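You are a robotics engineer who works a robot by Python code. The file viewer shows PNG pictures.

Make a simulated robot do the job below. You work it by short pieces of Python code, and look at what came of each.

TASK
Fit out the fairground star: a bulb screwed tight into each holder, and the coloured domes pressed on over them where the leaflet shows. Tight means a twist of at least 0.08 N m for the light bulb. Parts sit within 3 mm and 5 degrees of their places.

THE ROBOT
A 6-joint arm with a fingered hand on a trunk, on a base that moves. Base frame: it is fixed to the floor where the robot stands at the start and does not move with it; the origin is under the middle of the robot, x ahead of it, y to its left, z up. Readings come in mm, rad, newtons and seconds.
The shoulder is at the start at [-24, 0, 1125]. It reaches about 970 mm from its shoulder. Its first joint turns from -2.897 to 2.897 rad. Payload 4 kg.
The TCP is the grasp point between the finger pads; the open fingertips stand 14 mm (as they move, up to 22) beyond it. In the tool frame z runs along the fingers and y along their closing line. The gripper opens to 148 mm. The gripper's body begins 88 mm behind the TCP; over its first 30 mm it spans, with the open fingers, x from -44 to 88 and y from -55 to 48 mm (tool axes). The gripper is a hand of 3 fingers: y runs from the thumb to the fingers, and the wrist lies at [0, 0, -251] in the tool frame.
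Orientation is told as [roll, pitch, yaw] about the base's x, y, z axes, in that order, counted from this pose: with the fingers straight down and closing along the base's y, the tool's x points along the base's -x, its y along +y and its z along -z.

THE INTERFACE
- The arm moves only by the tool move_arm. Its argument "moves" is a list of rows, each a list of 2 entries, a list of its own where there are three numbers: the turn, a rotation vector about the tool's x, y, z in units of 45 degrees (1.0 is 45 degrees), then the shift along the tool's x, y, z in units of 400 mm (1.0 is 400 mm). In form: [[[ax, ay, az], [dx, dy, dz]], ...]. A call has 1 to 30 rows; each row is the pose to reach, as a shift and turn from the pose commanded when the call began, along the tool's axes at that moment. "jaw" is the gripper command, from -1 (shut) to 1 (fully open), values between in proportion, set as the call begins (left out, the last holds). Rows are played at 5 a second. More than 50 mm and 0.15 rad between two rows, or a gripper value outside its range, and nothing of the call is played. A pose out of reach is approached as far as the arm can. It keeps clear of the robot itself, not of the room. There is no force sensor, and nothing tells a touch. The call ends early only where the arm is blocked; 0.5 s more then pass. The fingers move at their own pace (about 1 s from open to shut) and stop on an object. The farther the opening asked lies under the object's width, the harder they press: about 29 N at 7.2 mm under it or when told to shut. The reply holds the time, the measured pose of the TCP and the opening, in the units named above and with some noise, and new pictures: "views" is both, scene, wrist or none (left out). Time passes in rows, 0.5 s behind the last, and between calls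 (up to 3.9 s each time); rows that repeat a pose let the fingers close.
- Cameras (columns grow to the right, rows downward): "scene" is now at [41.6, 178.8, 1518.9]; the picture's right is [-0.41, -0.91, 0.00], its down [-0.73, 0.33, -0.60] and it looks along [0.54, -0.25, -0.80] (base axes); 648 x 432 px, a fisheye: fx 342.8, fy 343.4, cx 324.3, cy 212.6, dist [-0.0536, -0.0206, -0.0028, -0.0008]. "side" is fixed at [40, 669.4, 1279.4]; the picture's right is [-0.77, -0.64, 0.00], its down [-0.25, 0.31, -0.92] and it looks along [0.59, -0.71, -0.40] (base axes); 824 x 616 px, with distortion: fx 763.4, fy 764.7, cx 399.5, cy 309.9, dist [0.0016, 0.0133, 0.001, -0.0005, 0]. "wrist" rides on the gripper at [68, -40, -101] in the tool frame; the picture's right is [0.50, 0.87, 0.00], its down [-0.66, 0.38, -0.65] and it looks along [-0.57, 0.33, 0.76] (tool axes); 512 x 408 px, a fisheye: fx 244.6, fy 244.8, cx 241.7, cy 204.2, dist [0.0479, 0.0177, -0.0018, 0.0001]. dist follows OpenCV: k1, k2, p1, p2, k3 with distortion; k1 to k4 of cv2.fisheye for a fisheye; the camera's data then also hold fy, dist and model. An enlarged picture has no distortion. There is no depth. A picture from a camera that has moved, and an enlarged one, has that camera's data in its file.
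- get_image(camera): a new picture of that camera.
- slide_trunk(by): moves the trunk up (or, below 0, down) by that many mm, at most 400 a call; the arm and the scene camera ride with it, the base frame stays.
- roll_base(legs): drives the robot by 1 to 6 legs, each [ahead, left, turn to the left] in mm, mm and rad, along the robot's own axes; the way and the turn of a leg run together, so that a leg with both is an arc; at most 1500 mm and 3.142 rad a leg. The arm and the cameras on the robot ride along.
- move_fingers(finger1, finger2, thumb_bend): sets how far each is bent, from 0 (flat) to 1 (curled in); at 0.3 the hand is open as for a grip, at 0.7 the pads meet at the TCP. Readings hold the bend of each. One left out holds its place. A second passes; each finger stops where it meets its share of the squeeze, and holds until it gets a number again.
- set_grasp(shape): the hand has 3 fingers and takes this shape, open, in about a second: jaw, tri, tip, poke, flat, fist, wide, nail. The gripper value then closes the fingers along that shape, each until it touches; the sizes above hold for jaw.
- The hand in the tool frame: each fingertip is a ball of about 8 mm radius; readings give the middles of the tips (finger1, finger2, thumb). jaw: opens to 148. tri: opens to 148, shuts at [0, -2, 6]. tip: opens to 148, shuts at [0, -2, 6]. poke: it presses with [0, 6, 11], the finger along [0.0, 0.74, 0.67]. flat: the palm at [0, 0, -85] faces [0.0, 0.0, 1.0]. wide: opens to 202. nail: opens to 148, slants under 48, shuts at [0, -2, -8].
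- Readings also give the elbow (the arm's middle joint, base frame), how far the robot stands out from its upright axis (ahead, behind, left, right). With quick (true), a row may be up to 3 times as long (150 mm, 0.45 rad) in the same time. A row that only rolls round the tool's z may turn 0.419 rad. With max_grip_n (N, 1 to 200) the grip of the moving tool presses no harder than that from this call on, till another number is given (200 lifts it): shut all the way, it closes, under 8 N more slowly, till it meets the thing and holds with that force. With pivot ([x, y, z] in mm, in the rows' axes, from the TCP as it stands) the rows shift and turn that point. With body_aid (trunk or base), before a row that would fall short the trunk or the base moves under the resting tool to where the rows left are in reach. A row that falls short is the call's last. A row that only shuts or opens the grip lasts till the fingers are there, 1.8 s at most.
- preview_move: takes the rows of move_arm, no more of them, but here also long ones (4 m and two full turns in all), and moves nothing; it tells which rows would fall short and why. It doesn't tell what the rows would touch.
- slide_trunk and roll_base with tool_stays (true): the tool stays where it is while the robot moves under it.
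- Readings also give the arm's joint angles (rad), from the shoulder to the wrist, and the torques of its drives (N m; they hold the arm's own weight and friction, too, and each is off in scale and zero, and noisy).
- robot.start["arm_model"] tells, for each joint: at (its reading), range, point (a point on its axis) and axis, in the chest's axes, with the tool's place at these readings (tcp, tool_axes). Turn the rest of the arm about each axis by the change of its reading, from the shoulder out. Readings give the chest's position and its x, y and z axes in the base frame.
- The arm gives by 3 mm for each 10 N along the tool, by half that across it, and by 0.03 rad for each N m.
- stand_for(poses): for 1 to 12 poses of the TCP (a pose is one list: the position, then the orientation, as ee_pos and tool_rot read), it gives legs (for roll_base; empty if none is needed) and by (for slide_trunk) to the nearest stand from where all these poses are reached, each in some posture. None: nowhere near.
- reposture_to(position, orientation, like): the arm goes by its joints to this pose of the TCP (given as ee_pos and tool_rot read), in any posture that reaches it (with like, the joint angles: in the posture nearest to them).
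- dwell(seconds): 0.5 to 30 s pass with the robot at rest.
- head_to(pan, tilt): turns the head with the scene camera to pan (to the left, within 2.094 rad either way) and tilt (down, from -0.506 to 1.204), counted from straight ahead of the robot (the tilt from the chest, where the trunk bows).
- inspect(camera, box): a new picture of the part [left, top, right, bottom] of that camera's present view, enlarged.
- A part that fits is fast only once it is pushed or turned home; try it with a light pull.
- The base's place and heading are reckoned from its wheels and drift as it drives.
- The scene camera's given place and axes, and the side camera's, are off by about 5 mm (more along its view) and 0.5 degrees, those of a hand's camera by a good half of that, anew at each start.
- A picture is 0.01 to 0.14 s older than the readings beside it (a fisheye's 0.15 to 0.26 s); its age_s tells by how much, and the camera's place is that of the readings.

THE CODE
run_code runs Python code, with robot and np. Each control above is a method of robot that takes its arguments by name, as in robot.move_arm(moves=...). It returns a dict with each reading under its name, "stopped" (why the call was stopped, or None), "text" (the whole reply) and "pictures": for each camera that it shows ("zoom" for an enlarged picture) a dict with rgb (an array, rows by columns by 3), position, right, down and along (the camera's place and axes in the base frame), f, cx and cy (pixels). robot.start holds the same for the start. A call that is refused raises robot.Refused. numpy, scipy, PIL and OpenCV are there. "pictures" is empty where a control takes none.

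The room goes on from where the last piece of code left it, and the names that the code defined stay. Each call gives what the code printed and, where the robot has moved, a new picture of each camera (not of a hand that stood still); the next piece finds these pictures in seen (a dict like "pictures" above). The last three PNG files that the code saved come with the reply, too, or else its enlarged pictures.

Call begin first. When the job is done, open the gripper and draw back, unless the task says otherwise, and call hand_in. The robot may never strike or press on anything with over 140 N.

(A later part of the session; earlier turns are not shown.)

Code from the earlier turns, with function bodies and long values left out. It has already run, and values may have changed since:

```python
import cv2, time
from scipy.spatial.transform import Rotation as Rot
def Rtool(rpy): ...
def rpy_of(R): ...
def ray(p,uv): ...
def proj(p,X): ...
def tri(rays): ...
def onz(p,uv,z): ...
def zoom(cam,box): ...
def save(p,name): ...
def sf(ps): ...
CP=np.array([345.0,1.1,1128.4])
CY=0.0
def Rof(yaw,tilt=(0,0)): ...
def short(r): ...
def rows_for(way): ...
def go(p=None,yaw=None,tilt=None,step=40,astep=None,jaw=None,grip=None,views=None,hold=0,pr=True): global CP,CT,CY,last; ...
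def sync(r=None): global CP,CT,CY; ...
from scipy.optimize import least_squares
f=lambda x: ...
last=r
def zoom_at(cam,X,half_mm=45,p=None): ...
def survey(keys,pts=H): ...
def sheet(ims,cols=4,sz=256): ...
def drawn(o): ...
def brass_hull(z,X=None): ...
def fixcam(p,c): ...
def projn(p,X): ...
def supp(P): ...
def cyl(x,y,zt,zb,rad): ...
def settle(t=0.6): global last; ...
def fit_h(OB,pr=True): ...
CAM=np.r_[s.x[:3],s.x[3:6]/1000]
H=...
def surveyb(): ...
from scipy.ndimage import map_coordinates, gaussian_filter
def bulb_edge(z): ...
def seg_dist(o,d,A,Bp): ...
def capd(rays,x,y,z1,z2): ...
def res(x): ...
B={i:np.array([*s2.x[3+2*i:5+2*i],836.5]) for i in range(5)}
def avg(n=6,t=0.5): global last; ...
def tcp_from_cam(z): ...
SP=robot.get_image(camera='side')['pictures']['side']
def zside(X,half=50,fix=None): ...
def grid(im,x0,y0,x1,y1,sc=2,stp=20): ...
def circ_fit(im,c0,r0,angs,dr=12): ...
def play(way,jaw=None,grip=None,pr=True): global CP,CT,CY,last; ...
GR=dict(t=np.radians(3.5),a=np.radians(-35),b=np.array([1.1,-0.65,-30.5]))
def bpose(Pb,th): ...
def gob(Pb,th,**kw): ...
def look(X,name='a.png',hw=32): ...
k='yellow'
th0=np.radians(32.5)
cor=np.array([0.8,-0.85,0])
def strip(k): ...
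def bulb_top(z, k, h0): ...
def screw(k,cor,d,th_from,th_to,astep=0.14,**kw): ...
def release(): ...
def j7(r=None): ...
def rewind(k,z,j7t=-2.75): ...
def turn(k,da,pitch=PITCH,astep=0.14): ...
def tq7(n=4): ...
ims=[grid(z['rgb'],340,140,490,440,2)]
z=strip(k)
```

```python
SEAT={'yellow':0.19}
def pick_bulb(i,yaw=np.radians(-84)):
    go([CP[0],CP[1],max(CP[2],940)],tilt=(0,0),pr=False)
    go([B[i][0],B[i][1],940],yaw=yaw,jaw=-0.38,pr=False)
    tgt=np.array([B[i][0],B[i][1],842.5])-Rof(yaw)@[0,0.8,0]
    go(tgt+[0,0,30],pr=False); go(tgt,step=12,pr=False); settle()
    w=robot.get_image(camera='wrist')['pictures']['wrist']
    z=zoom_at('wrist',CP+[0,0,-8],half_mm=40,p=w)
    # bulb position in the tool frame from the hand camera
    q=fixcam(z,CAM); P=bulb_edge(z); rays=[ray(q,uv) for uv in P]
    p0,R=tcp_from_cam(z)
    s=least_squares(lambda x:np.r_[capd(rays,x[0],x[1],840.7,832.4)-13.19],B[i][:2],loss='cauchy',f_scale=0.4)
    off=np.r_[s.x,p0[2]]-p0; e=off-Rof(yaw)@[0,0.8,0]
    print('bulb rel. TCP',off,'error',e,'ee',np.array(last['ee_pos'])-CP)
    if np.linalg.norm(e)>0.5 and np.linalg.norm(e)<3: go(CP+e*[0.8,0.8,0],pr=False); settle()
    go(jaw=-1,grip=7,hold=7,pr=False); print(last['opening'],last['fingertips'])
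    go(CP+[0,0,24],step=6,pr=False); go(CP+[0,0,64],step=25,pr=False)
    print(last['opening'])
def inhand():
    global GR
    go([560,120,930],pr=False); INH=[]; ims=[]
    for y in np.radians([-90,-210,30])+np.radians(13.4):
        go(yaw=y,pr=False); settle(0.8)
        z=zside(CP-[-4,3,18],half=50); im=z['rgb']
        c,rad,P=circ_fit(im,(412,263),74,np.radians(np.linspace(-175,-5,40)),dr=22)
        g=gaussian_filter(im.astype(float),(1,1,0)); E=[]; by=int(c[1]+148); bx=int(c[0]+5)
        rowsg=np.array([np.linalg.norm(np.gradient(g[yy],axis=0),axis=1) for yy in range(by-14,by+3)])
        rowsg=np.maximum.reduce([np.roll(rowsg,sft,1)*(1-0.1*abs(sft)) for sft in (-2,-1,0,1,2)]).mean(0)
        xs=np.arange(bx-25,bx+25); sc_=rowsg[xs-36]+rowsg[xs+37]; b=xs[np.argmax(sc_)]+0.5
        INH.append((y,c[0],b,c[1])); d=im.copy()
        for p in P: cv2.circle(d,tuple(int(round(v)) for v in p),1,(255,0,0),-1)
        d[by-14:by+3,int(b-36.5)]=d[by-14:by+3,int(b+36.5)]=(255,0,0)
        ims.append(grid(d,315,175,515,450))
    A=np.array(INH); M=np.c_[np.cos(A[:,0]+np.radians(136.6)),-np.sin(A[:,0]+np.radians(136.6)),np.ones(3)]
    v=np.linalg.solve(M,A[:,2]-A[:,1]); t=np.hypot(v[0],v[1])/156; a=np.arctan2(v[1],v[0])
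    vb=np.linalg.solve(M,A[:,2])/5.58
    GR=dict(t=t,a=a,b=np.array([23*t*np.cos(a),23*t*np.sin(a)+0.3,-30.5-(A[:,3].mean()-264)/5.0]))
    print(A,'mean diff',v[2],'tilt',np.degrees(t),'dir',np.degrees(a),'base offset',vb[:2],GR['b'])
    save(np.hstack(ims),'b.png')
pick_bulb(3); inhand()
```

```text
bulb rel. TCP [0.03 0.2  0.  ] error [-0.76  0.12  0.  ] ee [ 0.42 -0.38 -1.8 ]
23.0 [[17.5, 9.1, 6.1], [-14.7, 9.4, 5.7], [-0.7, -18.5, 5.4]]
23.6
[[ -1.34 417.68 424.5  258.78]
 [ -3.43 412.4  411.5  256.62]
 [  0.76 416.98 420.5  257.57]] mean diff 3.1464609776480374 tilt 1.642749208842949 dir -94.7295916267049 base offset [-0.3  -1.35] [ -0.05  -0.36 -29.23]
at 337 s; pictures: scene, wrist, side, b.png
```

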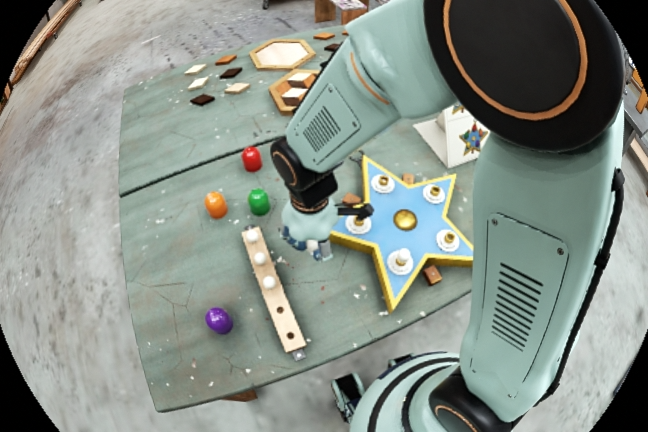

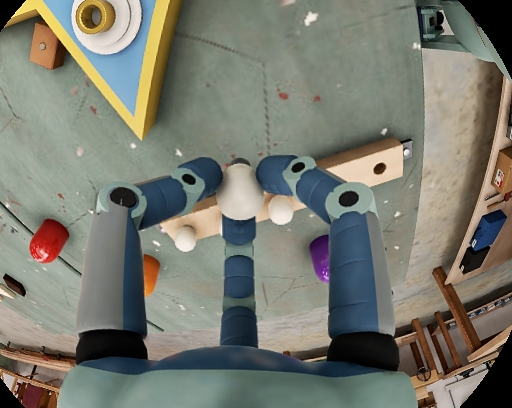

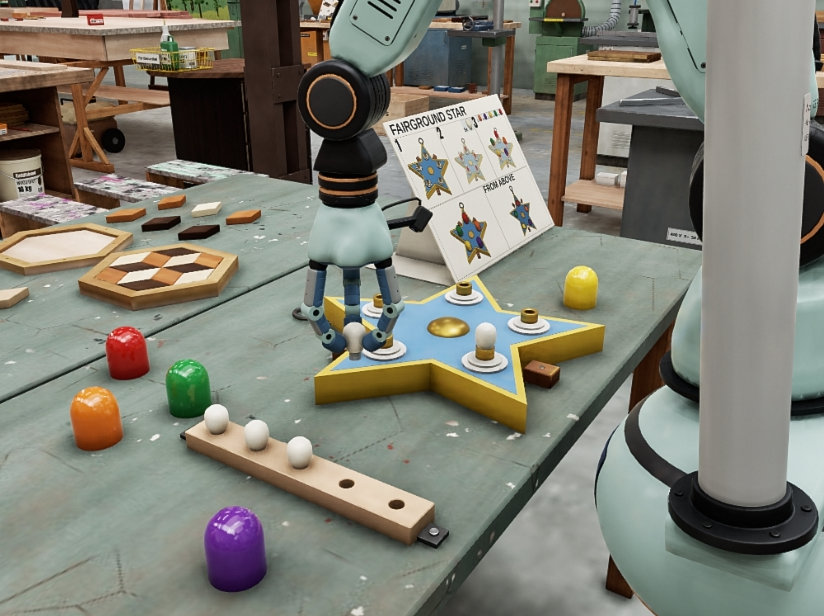

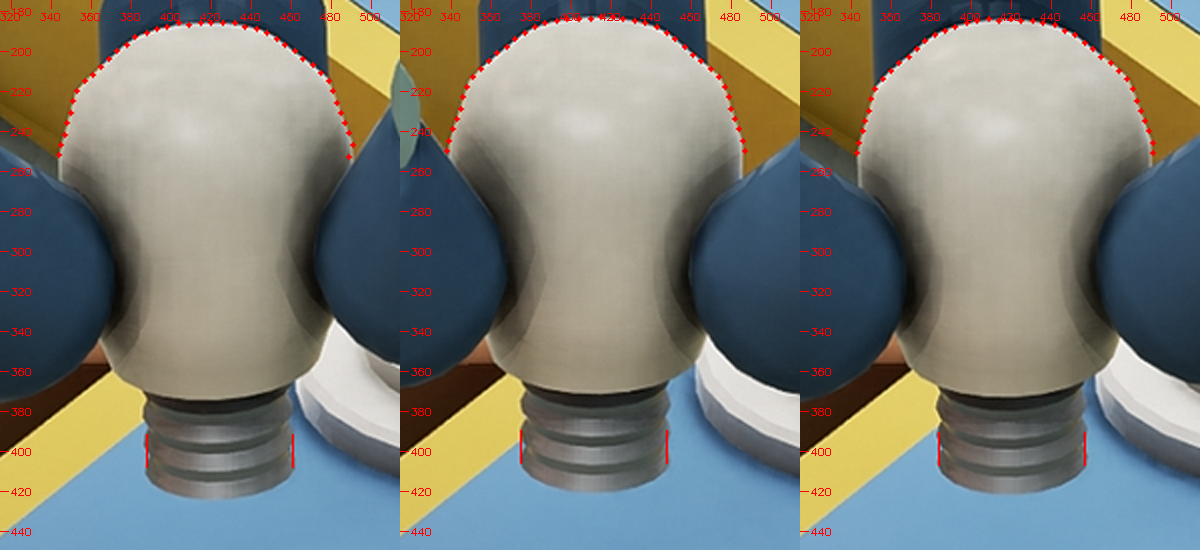

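```python
def hover(kk):
    global k,th0,cor
    k=kk; v=SP['position']-H[k]; th0=np.arctan2(v[1],v[0])-np.radians(90); cor=np.zeros(3)
    if k in('purple','orange'): th0-=0.08
    go([CP[0],CP[1],960],pr=False)
    gob(H[k]+[0,0,66],th0,pr=False); gob(H[k]+[0,0,20],th0,pr=False); gob(H[k]+[0,0,3],th0,step=8,pr=False); settle(0.8)
    print(CP,short(last)); return look(H[k]+[0,0,3])
def solve_cor(side_mm,wrist_mm):
    v=SP['position']-H[k]; a1=np.arctan2(v[1],v[0])+np.pi/2; a2=CY+np.radians(120)
    return -np.r_[np.linalg.solve([[np.cos(a1),np.sin(a1)],[np.cos(a2),np.sin(a2)]],[side_mm,wrist_mm]),0]
zs,zw=hover('purple')
```

```text
[ 517.47 -189.17  895.93] t=342 pos=[ 517.7 -188.9  896.2] rot=[0.022, -0.001, 0.433] open=23.3 j=[0.55, 0.34, 0.0, 2.27, 0.19, 0.45, -2.72] tq=[0.88, -18.4, -0.18, -4.45, 0.06, -0.11, 0.04] stop=None
at 342 s; pictures: scene, wrist, side, a.png
```

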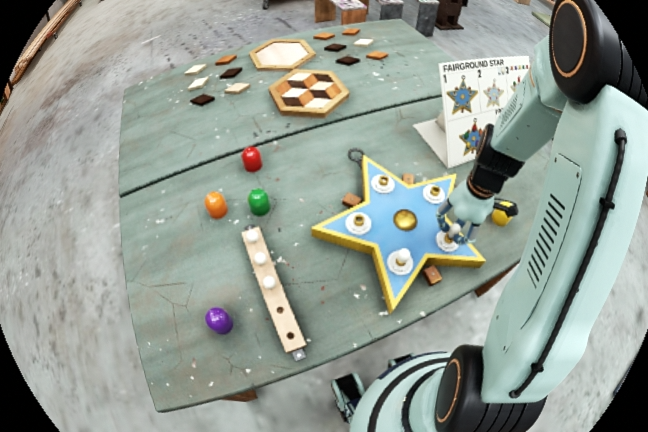

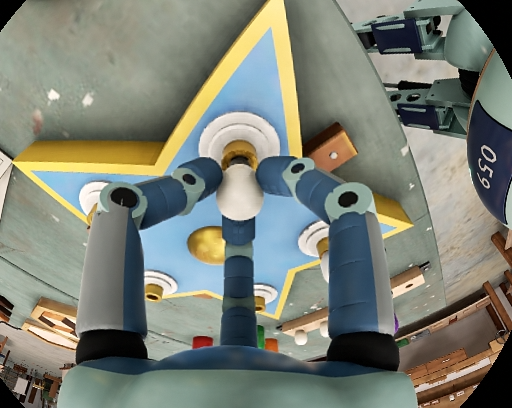

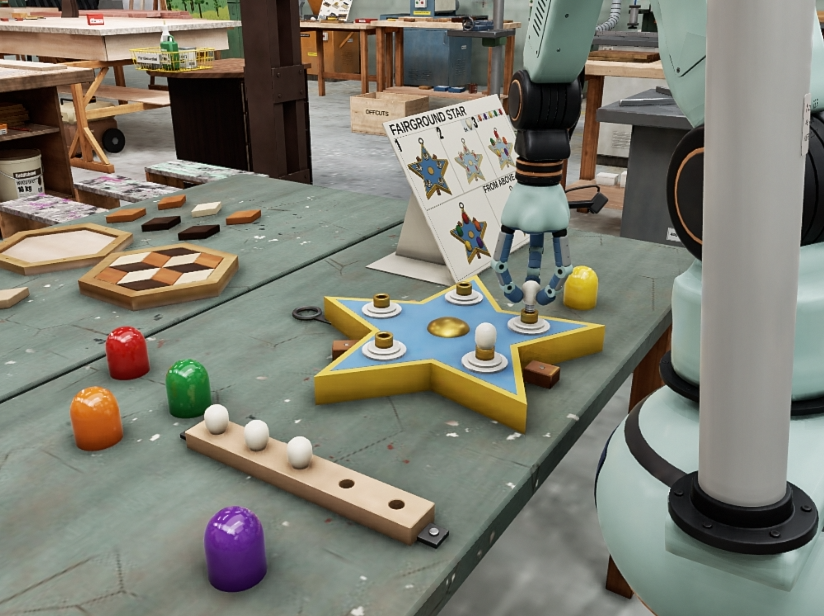

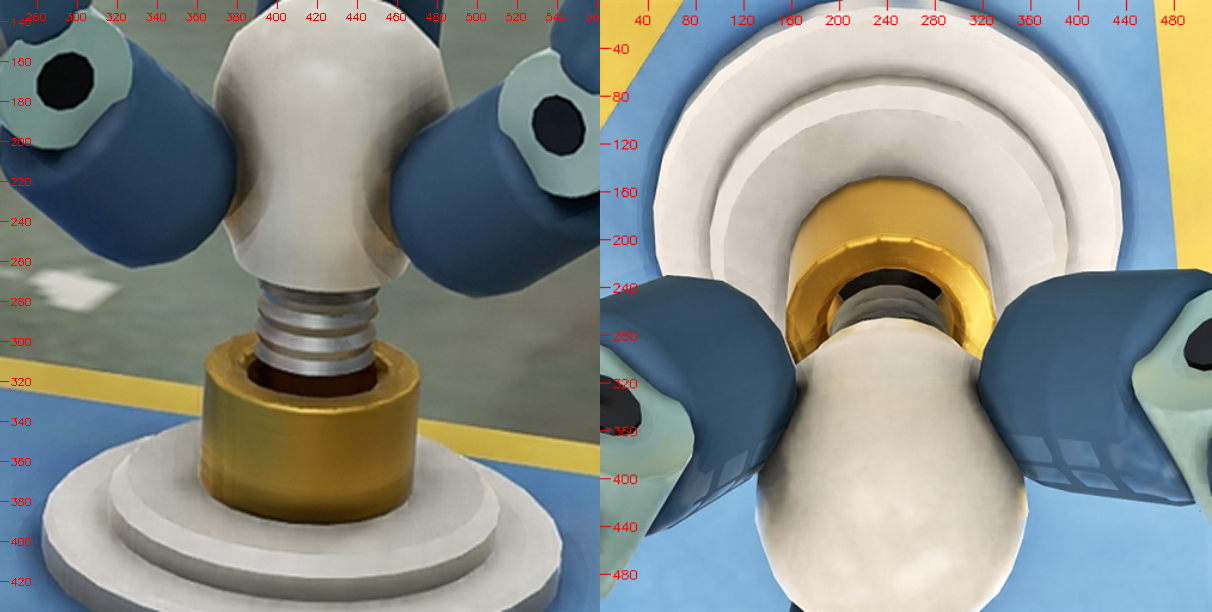

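```python
def height(h0):
    z=strip(k); c,rad,sc=bulb_top(z,k,h0); v=H[k]-SP['position']; cs=np.hypot(v[0],v[1])/np.linalg.norm(v)
    return -(c[1]-rad)/sc/cs,c[0],z
def start_thread(cor):
    global h_start,turned
    gob(H[k]+cor+[0,0,1],th0,step=2,pr=False)
    gob(H[k]+cor+[0,0,-4],th0,step=1.2,pr=False); settle()
    h_start,x0,z0=height(28); print(CP,short(last))
    d=screw(k,cor,-4,th0,th0-np.radians(120)); settle()
    h1,x1,z1=height(27); print(CP,short(last)); print('sank',h_start-h1,'x',x0,x1)
    turned=np.radians(120)
    save(np.hstack([grid(z['rgb'],340,140,490,440,2) for z in (z0,z1)]),'a.png')
    return h_start-h1
start_thread(np.zeros(3))
```

```text
[ 517.47 -189.17  888.93] t=345 pos=[ 518.4 -188.4  890.4] rot=[0.022, -0.001, 0.433] open=23.3 j=[0.55, 0.35, 0.0, 2.27, 0.19, 0.44, -2.73] tq=[1.37, -16.94, -0.17, -3.8, -0.12, -0.4, 0.07] stop=None
[ 516.81 -188.67  887.99] t=349 pos=[ 516.4 -189.   889.7] rot=[0.027, -0.008, -1.666] open=24.6 j=[0.55, 0.34, 0.0, 2.31, 0.22, 0.36, -0.65] tq=[0.76, -16.6, -0.02, -3.28, 0.07, 0.1, 0.08] stop=None
sank 1.024436326548276 x 422.8092604956619 422.7264801946402
at 349 s; pictures: scene, wrist, side, a.png
```

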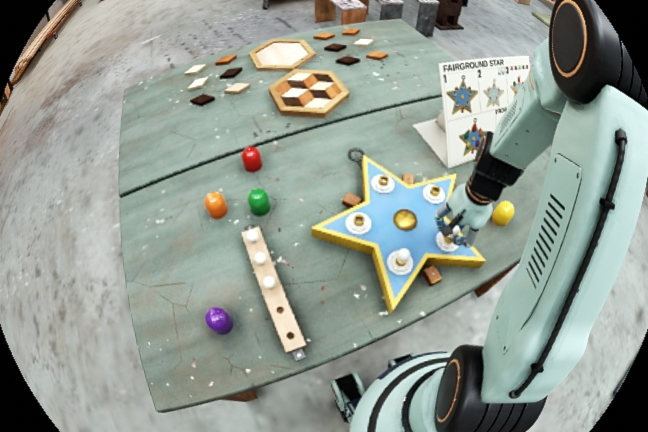

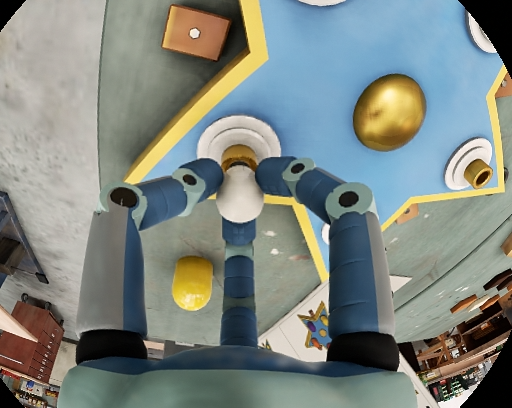

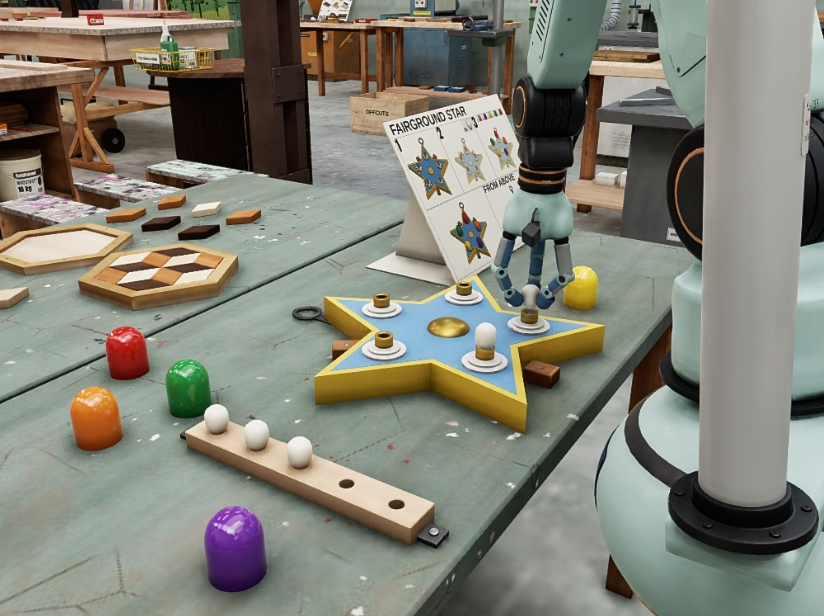

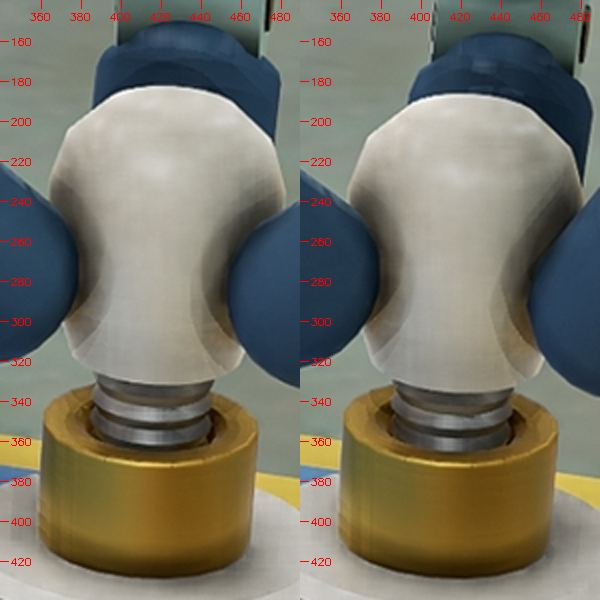

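```python
PITCH=2.95
def run_down(grip=7):
    global turned
    done=False
    for stroke in range(6):
        zc=892.0-min(turned,19.0)/(2*np.pi)*PITCH
        rewind(k,zc); settle()
        h,x,z=height(28-turned/(2*np.pi)*PITCH); base=tq7(6)[-1]
        print(f'stroke {stroke} turned {turned:.1f} sank {h_start-h:.2f} (expected {turned/2/np.pi*PITCH:.2f}) free torque {base:.3f}')
        go(jaw=-1,grip=grip,hold=7,pr=False); tr=[]; hi=0; used=0
        while j7()<2.6:
            slow=turned>16.3 or hi>0
            if not slow and used>4.8: break
            da=0.12 if hi else (0.28 if slow else 0.98)
            turn(k,da,pitch=0 if hi else PITCH); turned+=da; used+=da
            t=tq7(8 if hi else 3)[-1]-0.052; tr.append(round(float(t),3))
            if t>0.09: hi+=1
            else: hi=0
            if hi>=4 or (hi>=2 and t>0.18): done=True; break
        print('  torque',tr,'opening',last['opening'],np.array(last['ee_pos'])-CP)
        if done: break
    SEAT[k]=float(np.mean(tr[-2:]))
    release(); go(CP+[0,0,55],step=15,pr=False); settle()
    go(CP+[0,0,30],pr=False); settle()
    h,x,z=height(19.5); print(k,'done',done,'turned',round(turned,1),'sank',round(h_start-h,2),'torque',SEAT[k]); save(z,'a.png')
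run_down()
```

```text
stroke 0 turned 2.1 sank 0.99 (expected 0.98) free torque 0.052
  torque [0.011, 0.011, -0.005, 0.015, 0.018] opening 19.6 [-0.38  0.53  0.48]
stroke 1 turned 7.0 sank 3.20 (expected 3.28) free torque 0.058
  torque [0.008, 0.011, -0.005, 0.021, 0.008] opening 17.3 [1.42 0.73 1.48]
stroke 2 turned 11.9 sank 5.45 (expected 5.58) free torque 0.055
  torque [-0.005, 0.011, 0.005, 0.011, 0.011, 0.021, 0.015] opening 17.9 [0.32 0.73 0.65]
stroke 3 turned 17.4 sank 7.95 (expected 8.15) free torque 0.048
  torque [0.011, 0.018, -0.009, 0.018, 0.041, 0.091, 0.148, 0.162, 0.197] opening 22.2 [0.12 0.23 1.44]
purple done True turned 19.4 sank 8.67 torque 0.1795
at 481 s; pictures: scene, wrist, side, a.png
```

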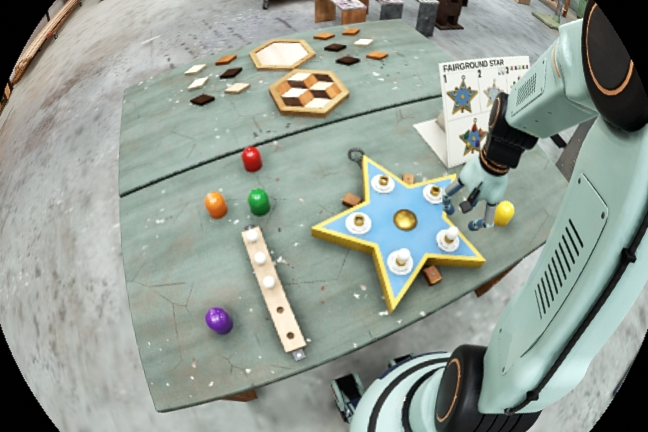

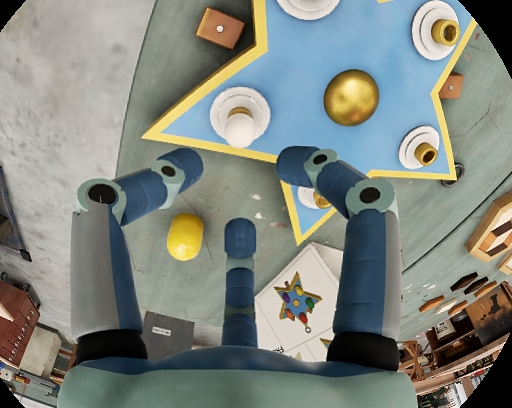

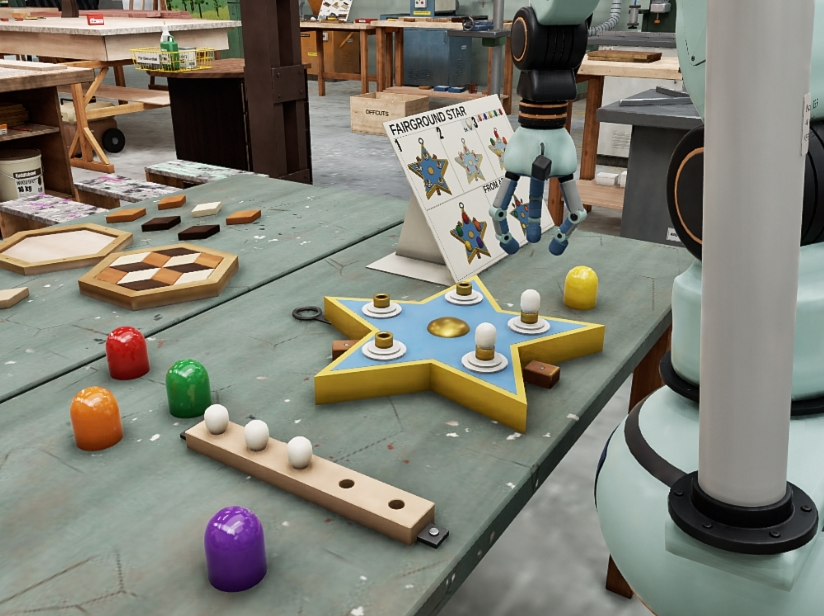

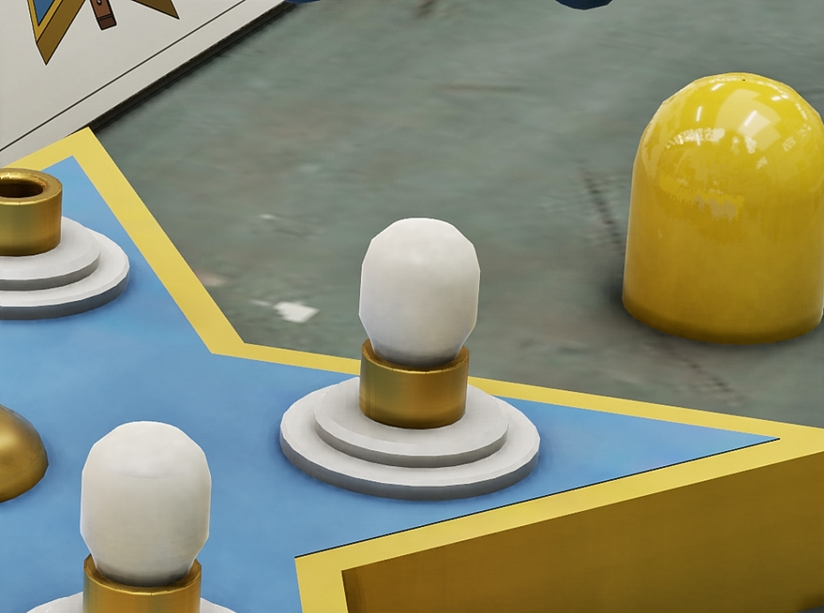

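```python
pick_bulb(2); inhand(); zs,zw=hover('orange')
```

```text
bulb rel. TCP [ 3.16 -0.21  0.  ] error [ 2.37 -0.29  0.  ] ee [-2.42  1.72 -0.5 ]
23.5 [[16.0, 9.4, 6.4], [-17.3, 9.3, 4.2], [0.0, -18.0, 5.0]]
23.5
[[ -1.34 411.22 417.5  260.29]
 [ -3.43 419.61 423.5  262.64]
 [  0.76 410.41 411.5  264.64]] mean diff 3.7491431732156197 tilt 1.1019604868247026 dir -27.39931107434112 base offset [1.08 0.62] [  0.39   0.1  -30.2 ]
[ 646.24 -216.33  896.9 ] t=508 pos=[ 646.2 -215.9  896.4] rot=[0.003, 0.015, 0.523] open=24.0 j=[0.45, 0.54, 0.0, 1.83, 0.07, 0.66, -2.6] tq=[1.08, -24.3, -0.07, -5.61, 0.05, -0.1, 0.04] stop=None
at 507 s; pictures: scene, wrist, side, b.png, a.png
```

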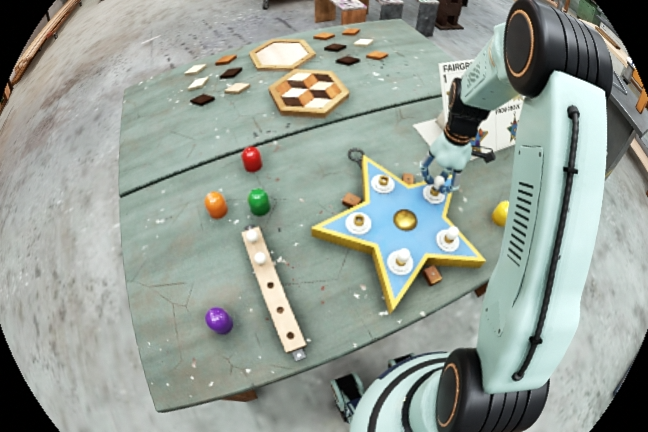

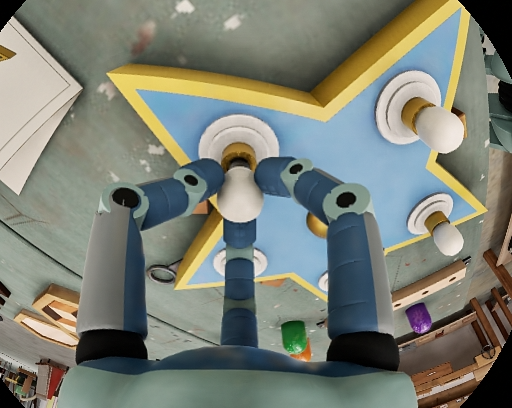

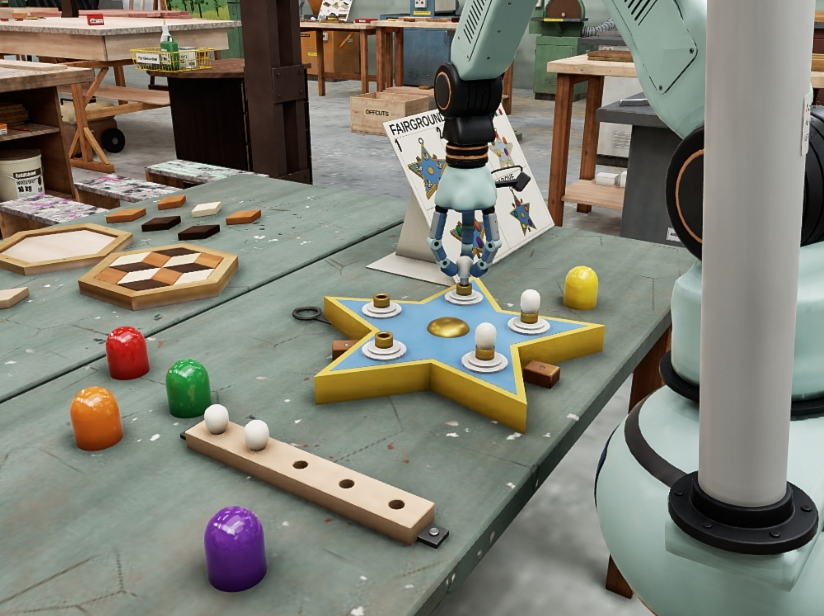

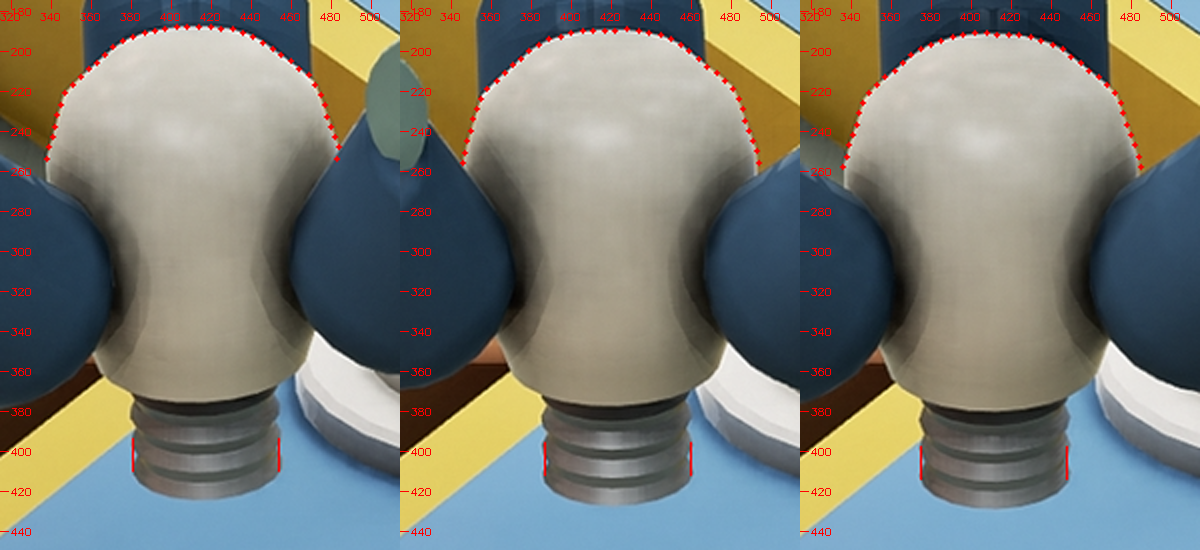

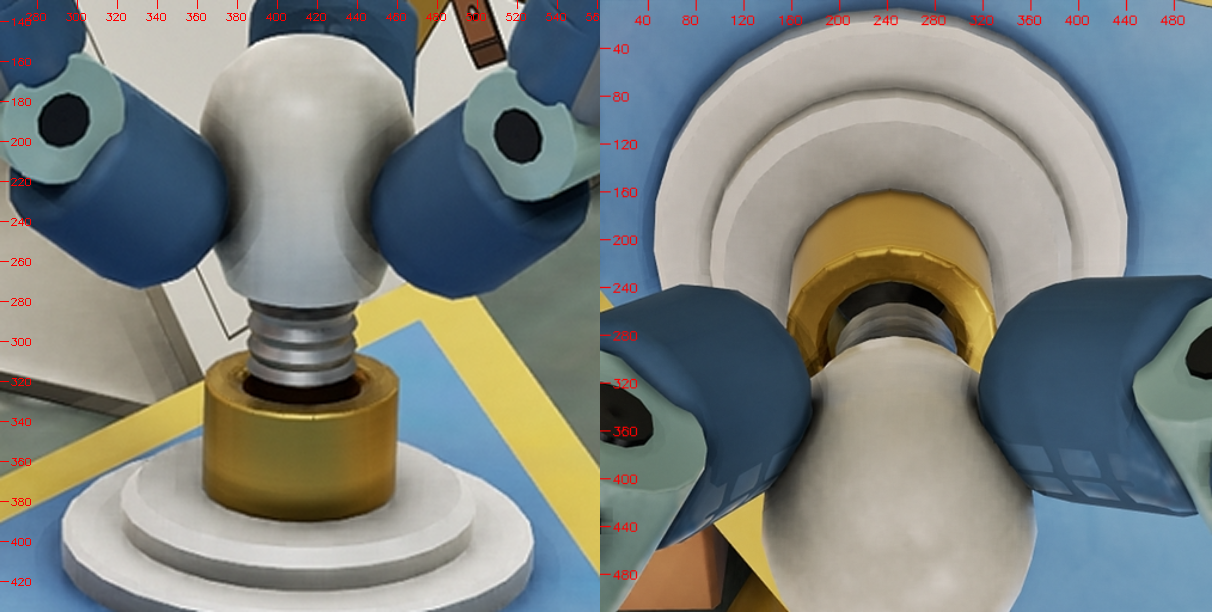

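```python
sk=start_thread(np.zeros(3))
if 0.7<sk<1.3: run_down()
```

```text
[ 646.24 -216.33  889.9 ] t=510 pos=[ 646.6 -216.2  891.2] rot=[0.001, 0.015, 0.523] open=23.9 j=[0.45, 0.55, 0.0, 1.83, 0.07, 0.65, -2.6] tq=[-0.82, -23.35, -0.03, -5.14, 0.4, -0.03, 0.05] stop=None
[ 645.59 -216.2   888.92] t=514 pos=[ 644.  -214.4  891.4] rot=[0.01, 0.013, -1.575] open=22.7 j=[0.46, 0.54, 0.0, 1.85, 0.13, 0.63, -0.56] tq=[0.9, -21.66, -0.17, -4.61, 0.06, 0.1, 0.06] stop=None
sank 0.9670553410074092 x 412.9904546549912 413.40253312764065
stroke 0 turned 2.1 sank 0.87 (expected 0.98) free torque 0.052
  torque [0.011, 0.001, 0.011, 0.038, 0.028] opening 21.6 [ 0.25 -0.62 -0.52]
stroke 1 turned 7.0 sank 3.10 (expected 3.28) free torque 0.050
  torque [-0.009, 0.021, 0.008, 0.005, 0.005] opening 20.9 [ 0.85  1.08 -1.22]
stroke 2 turned 11.9 sank 5.36 (expected 5.58) free torque 0.058
  torque [-0.002, 0.005, 0.005, 0.005, 0.021, 0.001, 0.018] opening 21.3 [ 0.55  0.18 -0.25]
stroke 3 turned 17.4 sank 7.80 (expected 8.15) free torque 0.053
  torque [-0.009, -0.005, -0.015, 0.005, 0.085, 0.125, 0.145, 0.128, 0.154] opening 21.0 [-0.65  0.48  1.24]
orange done True turned 19.4 sank 8.58 torque 0.14100000000000001
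at 647 s; pictures: scene, wrist, side, a.png
```

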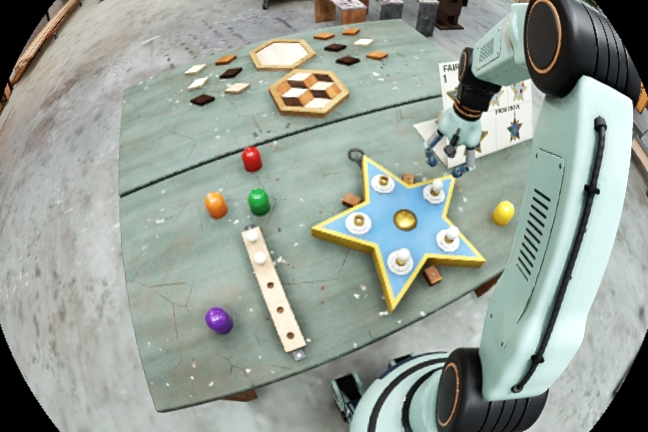

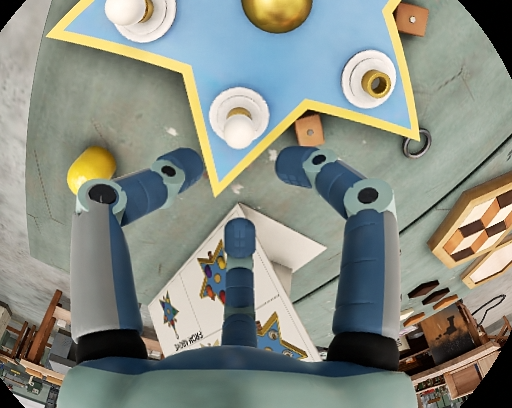

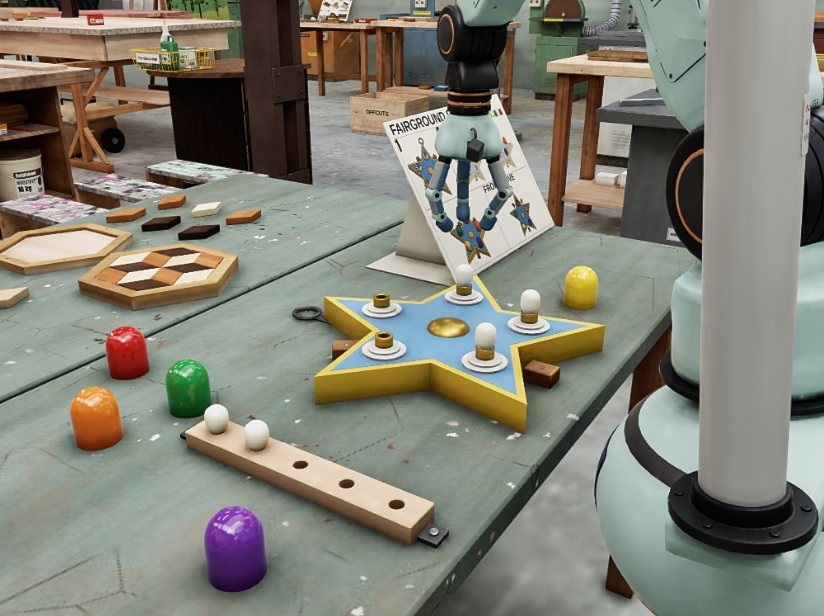

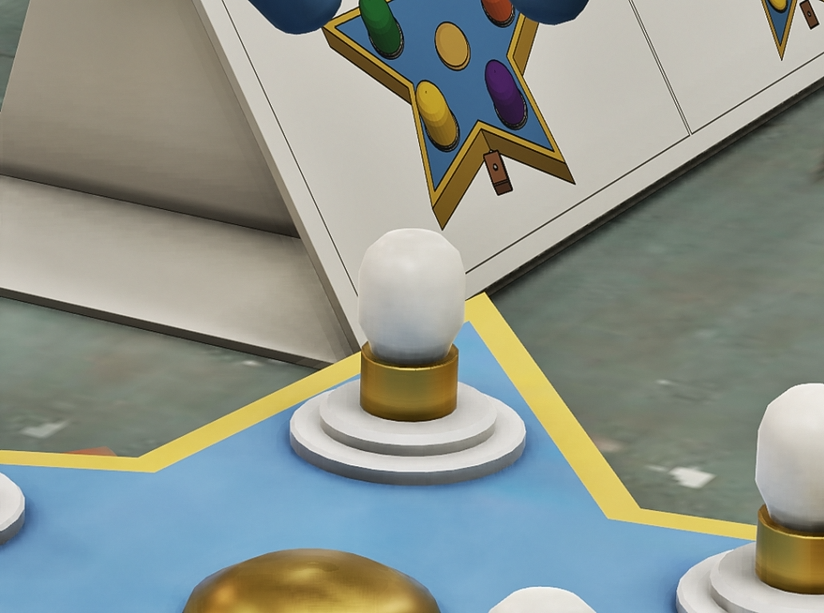

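```python
pick_bulb(1); inhand(); zs,zw=hover('red')
```

```text
bulb rel. TCP [ 3.12 -1.51  0.  ] error [ 2.33 -1.59  0.  ] ee [-2.05  1.3  -0.4 ]
23.3 [[14.8, 7.6, 5.7], [-16.9, 8.5, 5.0], [-0.6, -18.6, 6.2]]
24.1
[[ -1.34 422.57 424.5  257.65]
 [ -3.43 413.32 416.5  274.19]
 [  0.76 403.17 414.5  264.67]] mean diff 5.481191601284915 tilt 2.1645919072328184 dir 173.00542124258115 base offset [ 0.72 -0.83] [ -0.86   0.41 -30.8 ]
[ 711.68 -102.54  897.51] t=674 pos=[ 711.5 -102.2  897. ] rot=[-0.007, -0.033, 0.72] open=24.2 j=[0.21, 0.56, 0.0, 1.77, 0.08, 0.66, -2.57] tq=[0.34, -25.11, -0.08, -5.96, 0.04, -0.1, 0.08] stop=None
at 674 s; pictures: scene, wrist, side, b.png, a.png
```

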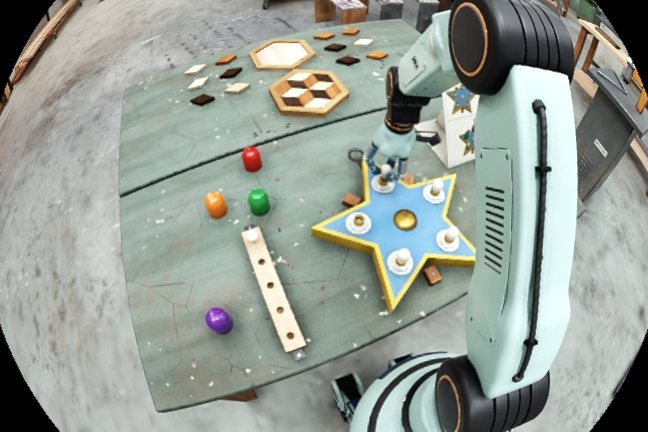

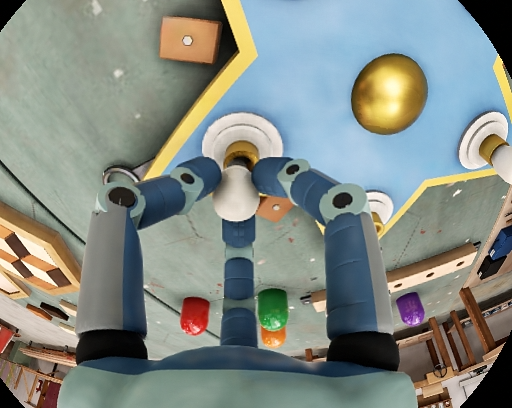

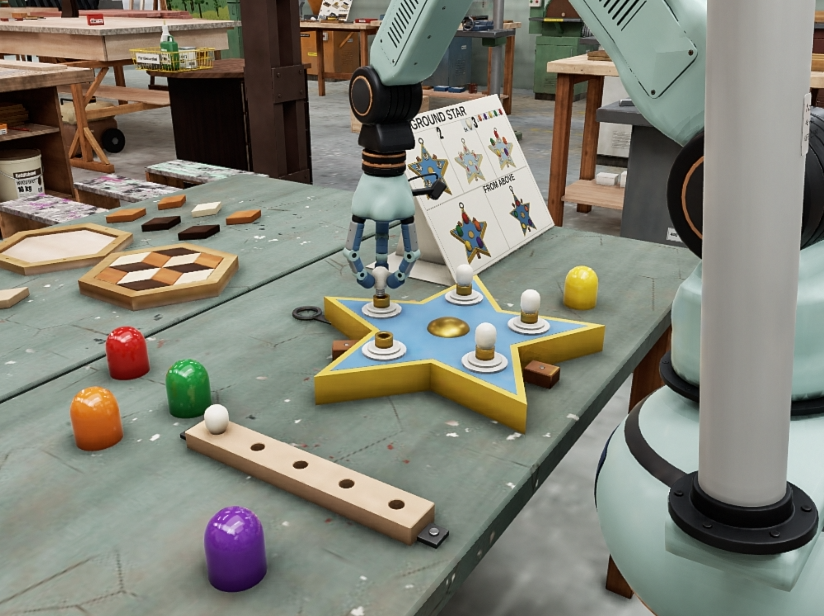

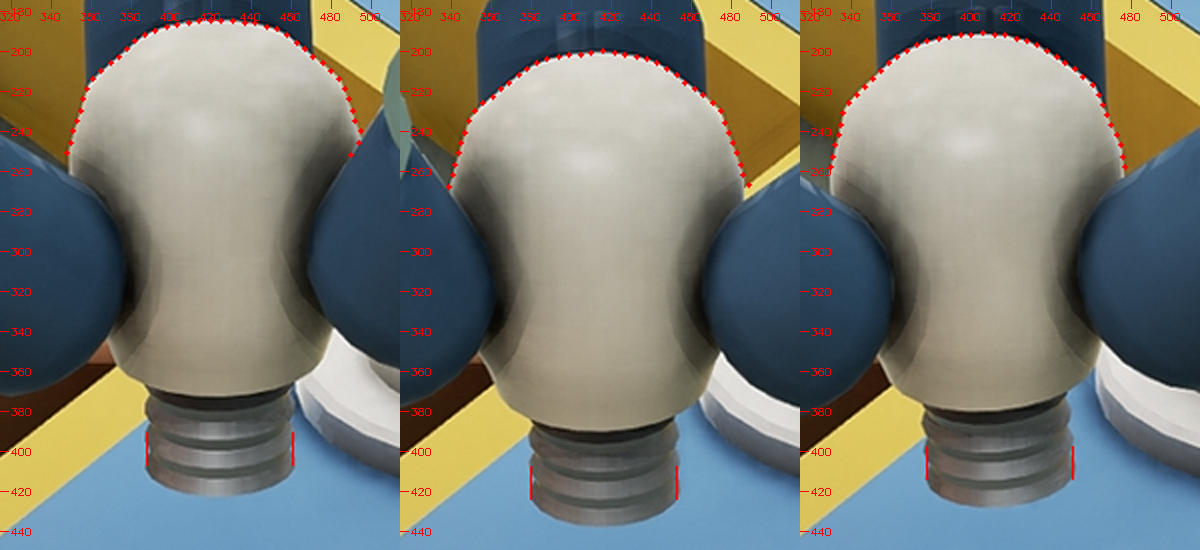

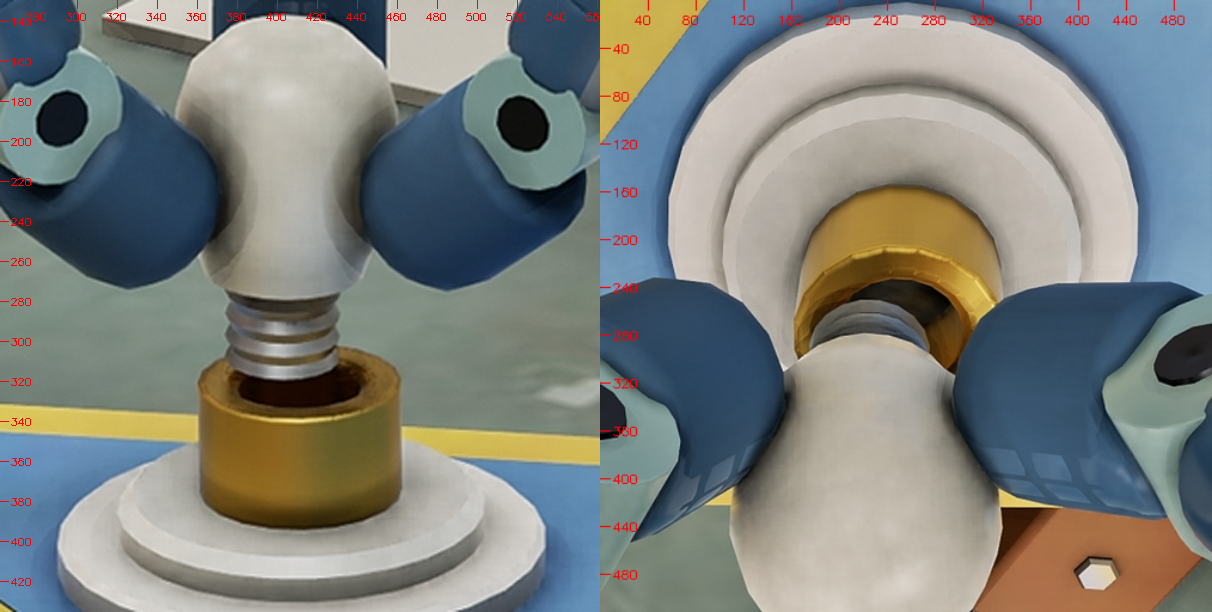

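```python
c=solve_cor(-2.1,-3.5); print(c)
GR['b']=GR['b']-0.75*Rot.from_euler('z',-th0).apply(c); cor=0.25*c
gob(H[k]+cor+[0,0,3],th0,step=2); settle(0.8); zs,zw=look(H[k]+[0,0,3]); print(GR)
```

```text
[-3.44  0.75 -0.  ]
t=674 pos=[ 707.7 -101.1  897.3] rot=[-0.007, -0.034, 0.72] open=24.2 j=[0.21, 0.55, 0.0, 1.78, 0.08, 0.65, -2.57] tq=[0.22, -25.16, -0.09, -5.92, 0.06, -0.13, 0.07] stop=None
{'t': np.float64(0.03777925574323634), 'a': np.float64(3.0195142244827804), 'b': array([  0.71,  -1.72, -30.8 ])}
at 675 s; pictures: scene, wrist, side, a.png
```

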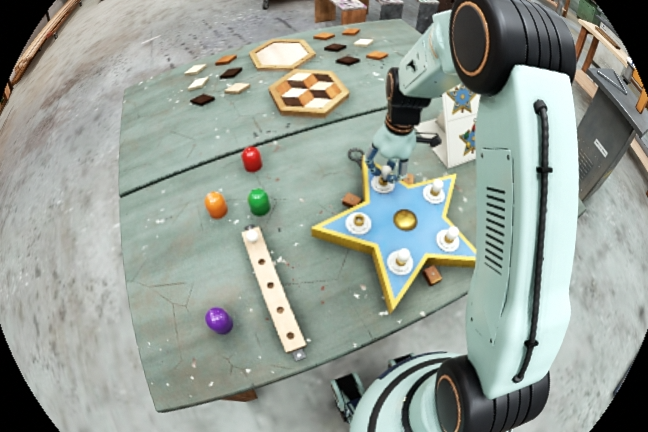

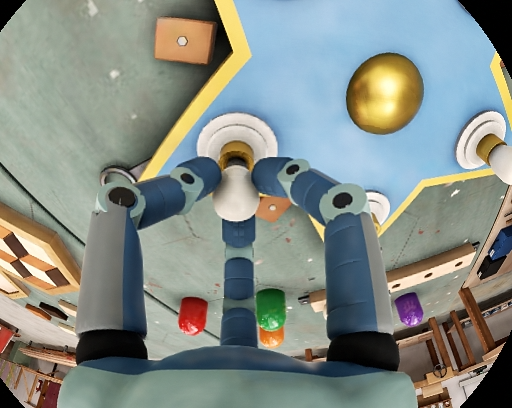

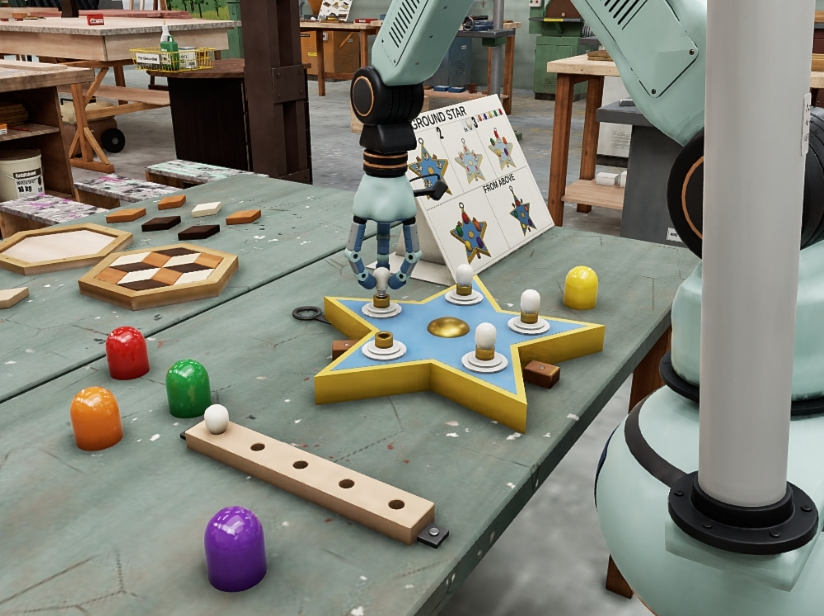

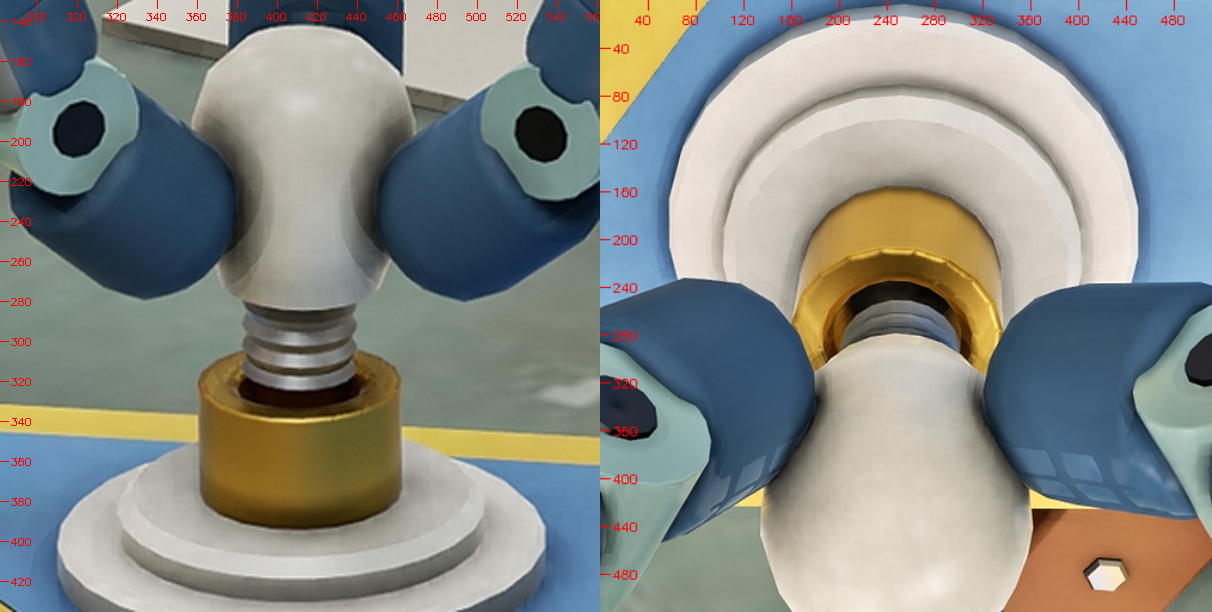

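```python
sk=start_thread(cor)
if 0.7<sk<1.3: run_down()
```

```text
[ 708.24 -101.79  890.44] t=678 pos=[ 708.4 -101.2  891.6] rot=[-0.006, -0.035, 0.718] open=23.8 j=[0.21, 0.56, 0.0, 1.78, 0.08, 0.64, -2.57] tq=[0.67, -22.66, -0.05, -3.95, 0.06, 0.64, 0.05] stop=None
[712.33 -99.78 889.46] t=682 pos=[712.6 -98.7 889.7] rot=[-0.005, -0.044, -1.376] open=25.5 j=[0.17, 0.58, 0.0, 1.75, -0.03, 0.67, -0.34] tq=[0.16, -21.5, -0.16, -3.77, 0.1, 0.52, 0.08] stop=None
sank 0.972194187140289 x 409.93008966591185 409.9895088477579
stroke 0 turned 2.1 sank 0.96 (expected 0.98) free torque 0.055
  torque [-0.009, -0.005, -0.009, 0.011, 0.025] opening 19.7 [-0.43  1.45 -0.62]
stroke 1 turned 7.0 sank 3.17 (expected 3.28) free torque 0.048
  torque [-0.002, 0.011, 0.008, 0.011, 0.005] opening 18.0 [-1.03  1.05 -0.12]
stroke 2 turned 11.9 sank 5.37 (expected 5.58) free torque 0.048
  torque [0.001, -0.005, -0.015, 0.005, 0.011, 0.015, 0.001] opening 21.3 [-1.03  1.05 -1.65]
stroke 3 turned 17.4 sank 7.79 (expected 8.15) free torque 0.067
  torque [0.011, 0.021, 0.011, 0.001, 0.058, 0.081, 0.125, 0.138, 0.144, 0.131] opening 23.3 [0.37 1.85 0.07]
red done True turned 19.7 sank 8.55 torque 0.1375
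at 816 s; pictures: scene, wrist, side, a.png
```

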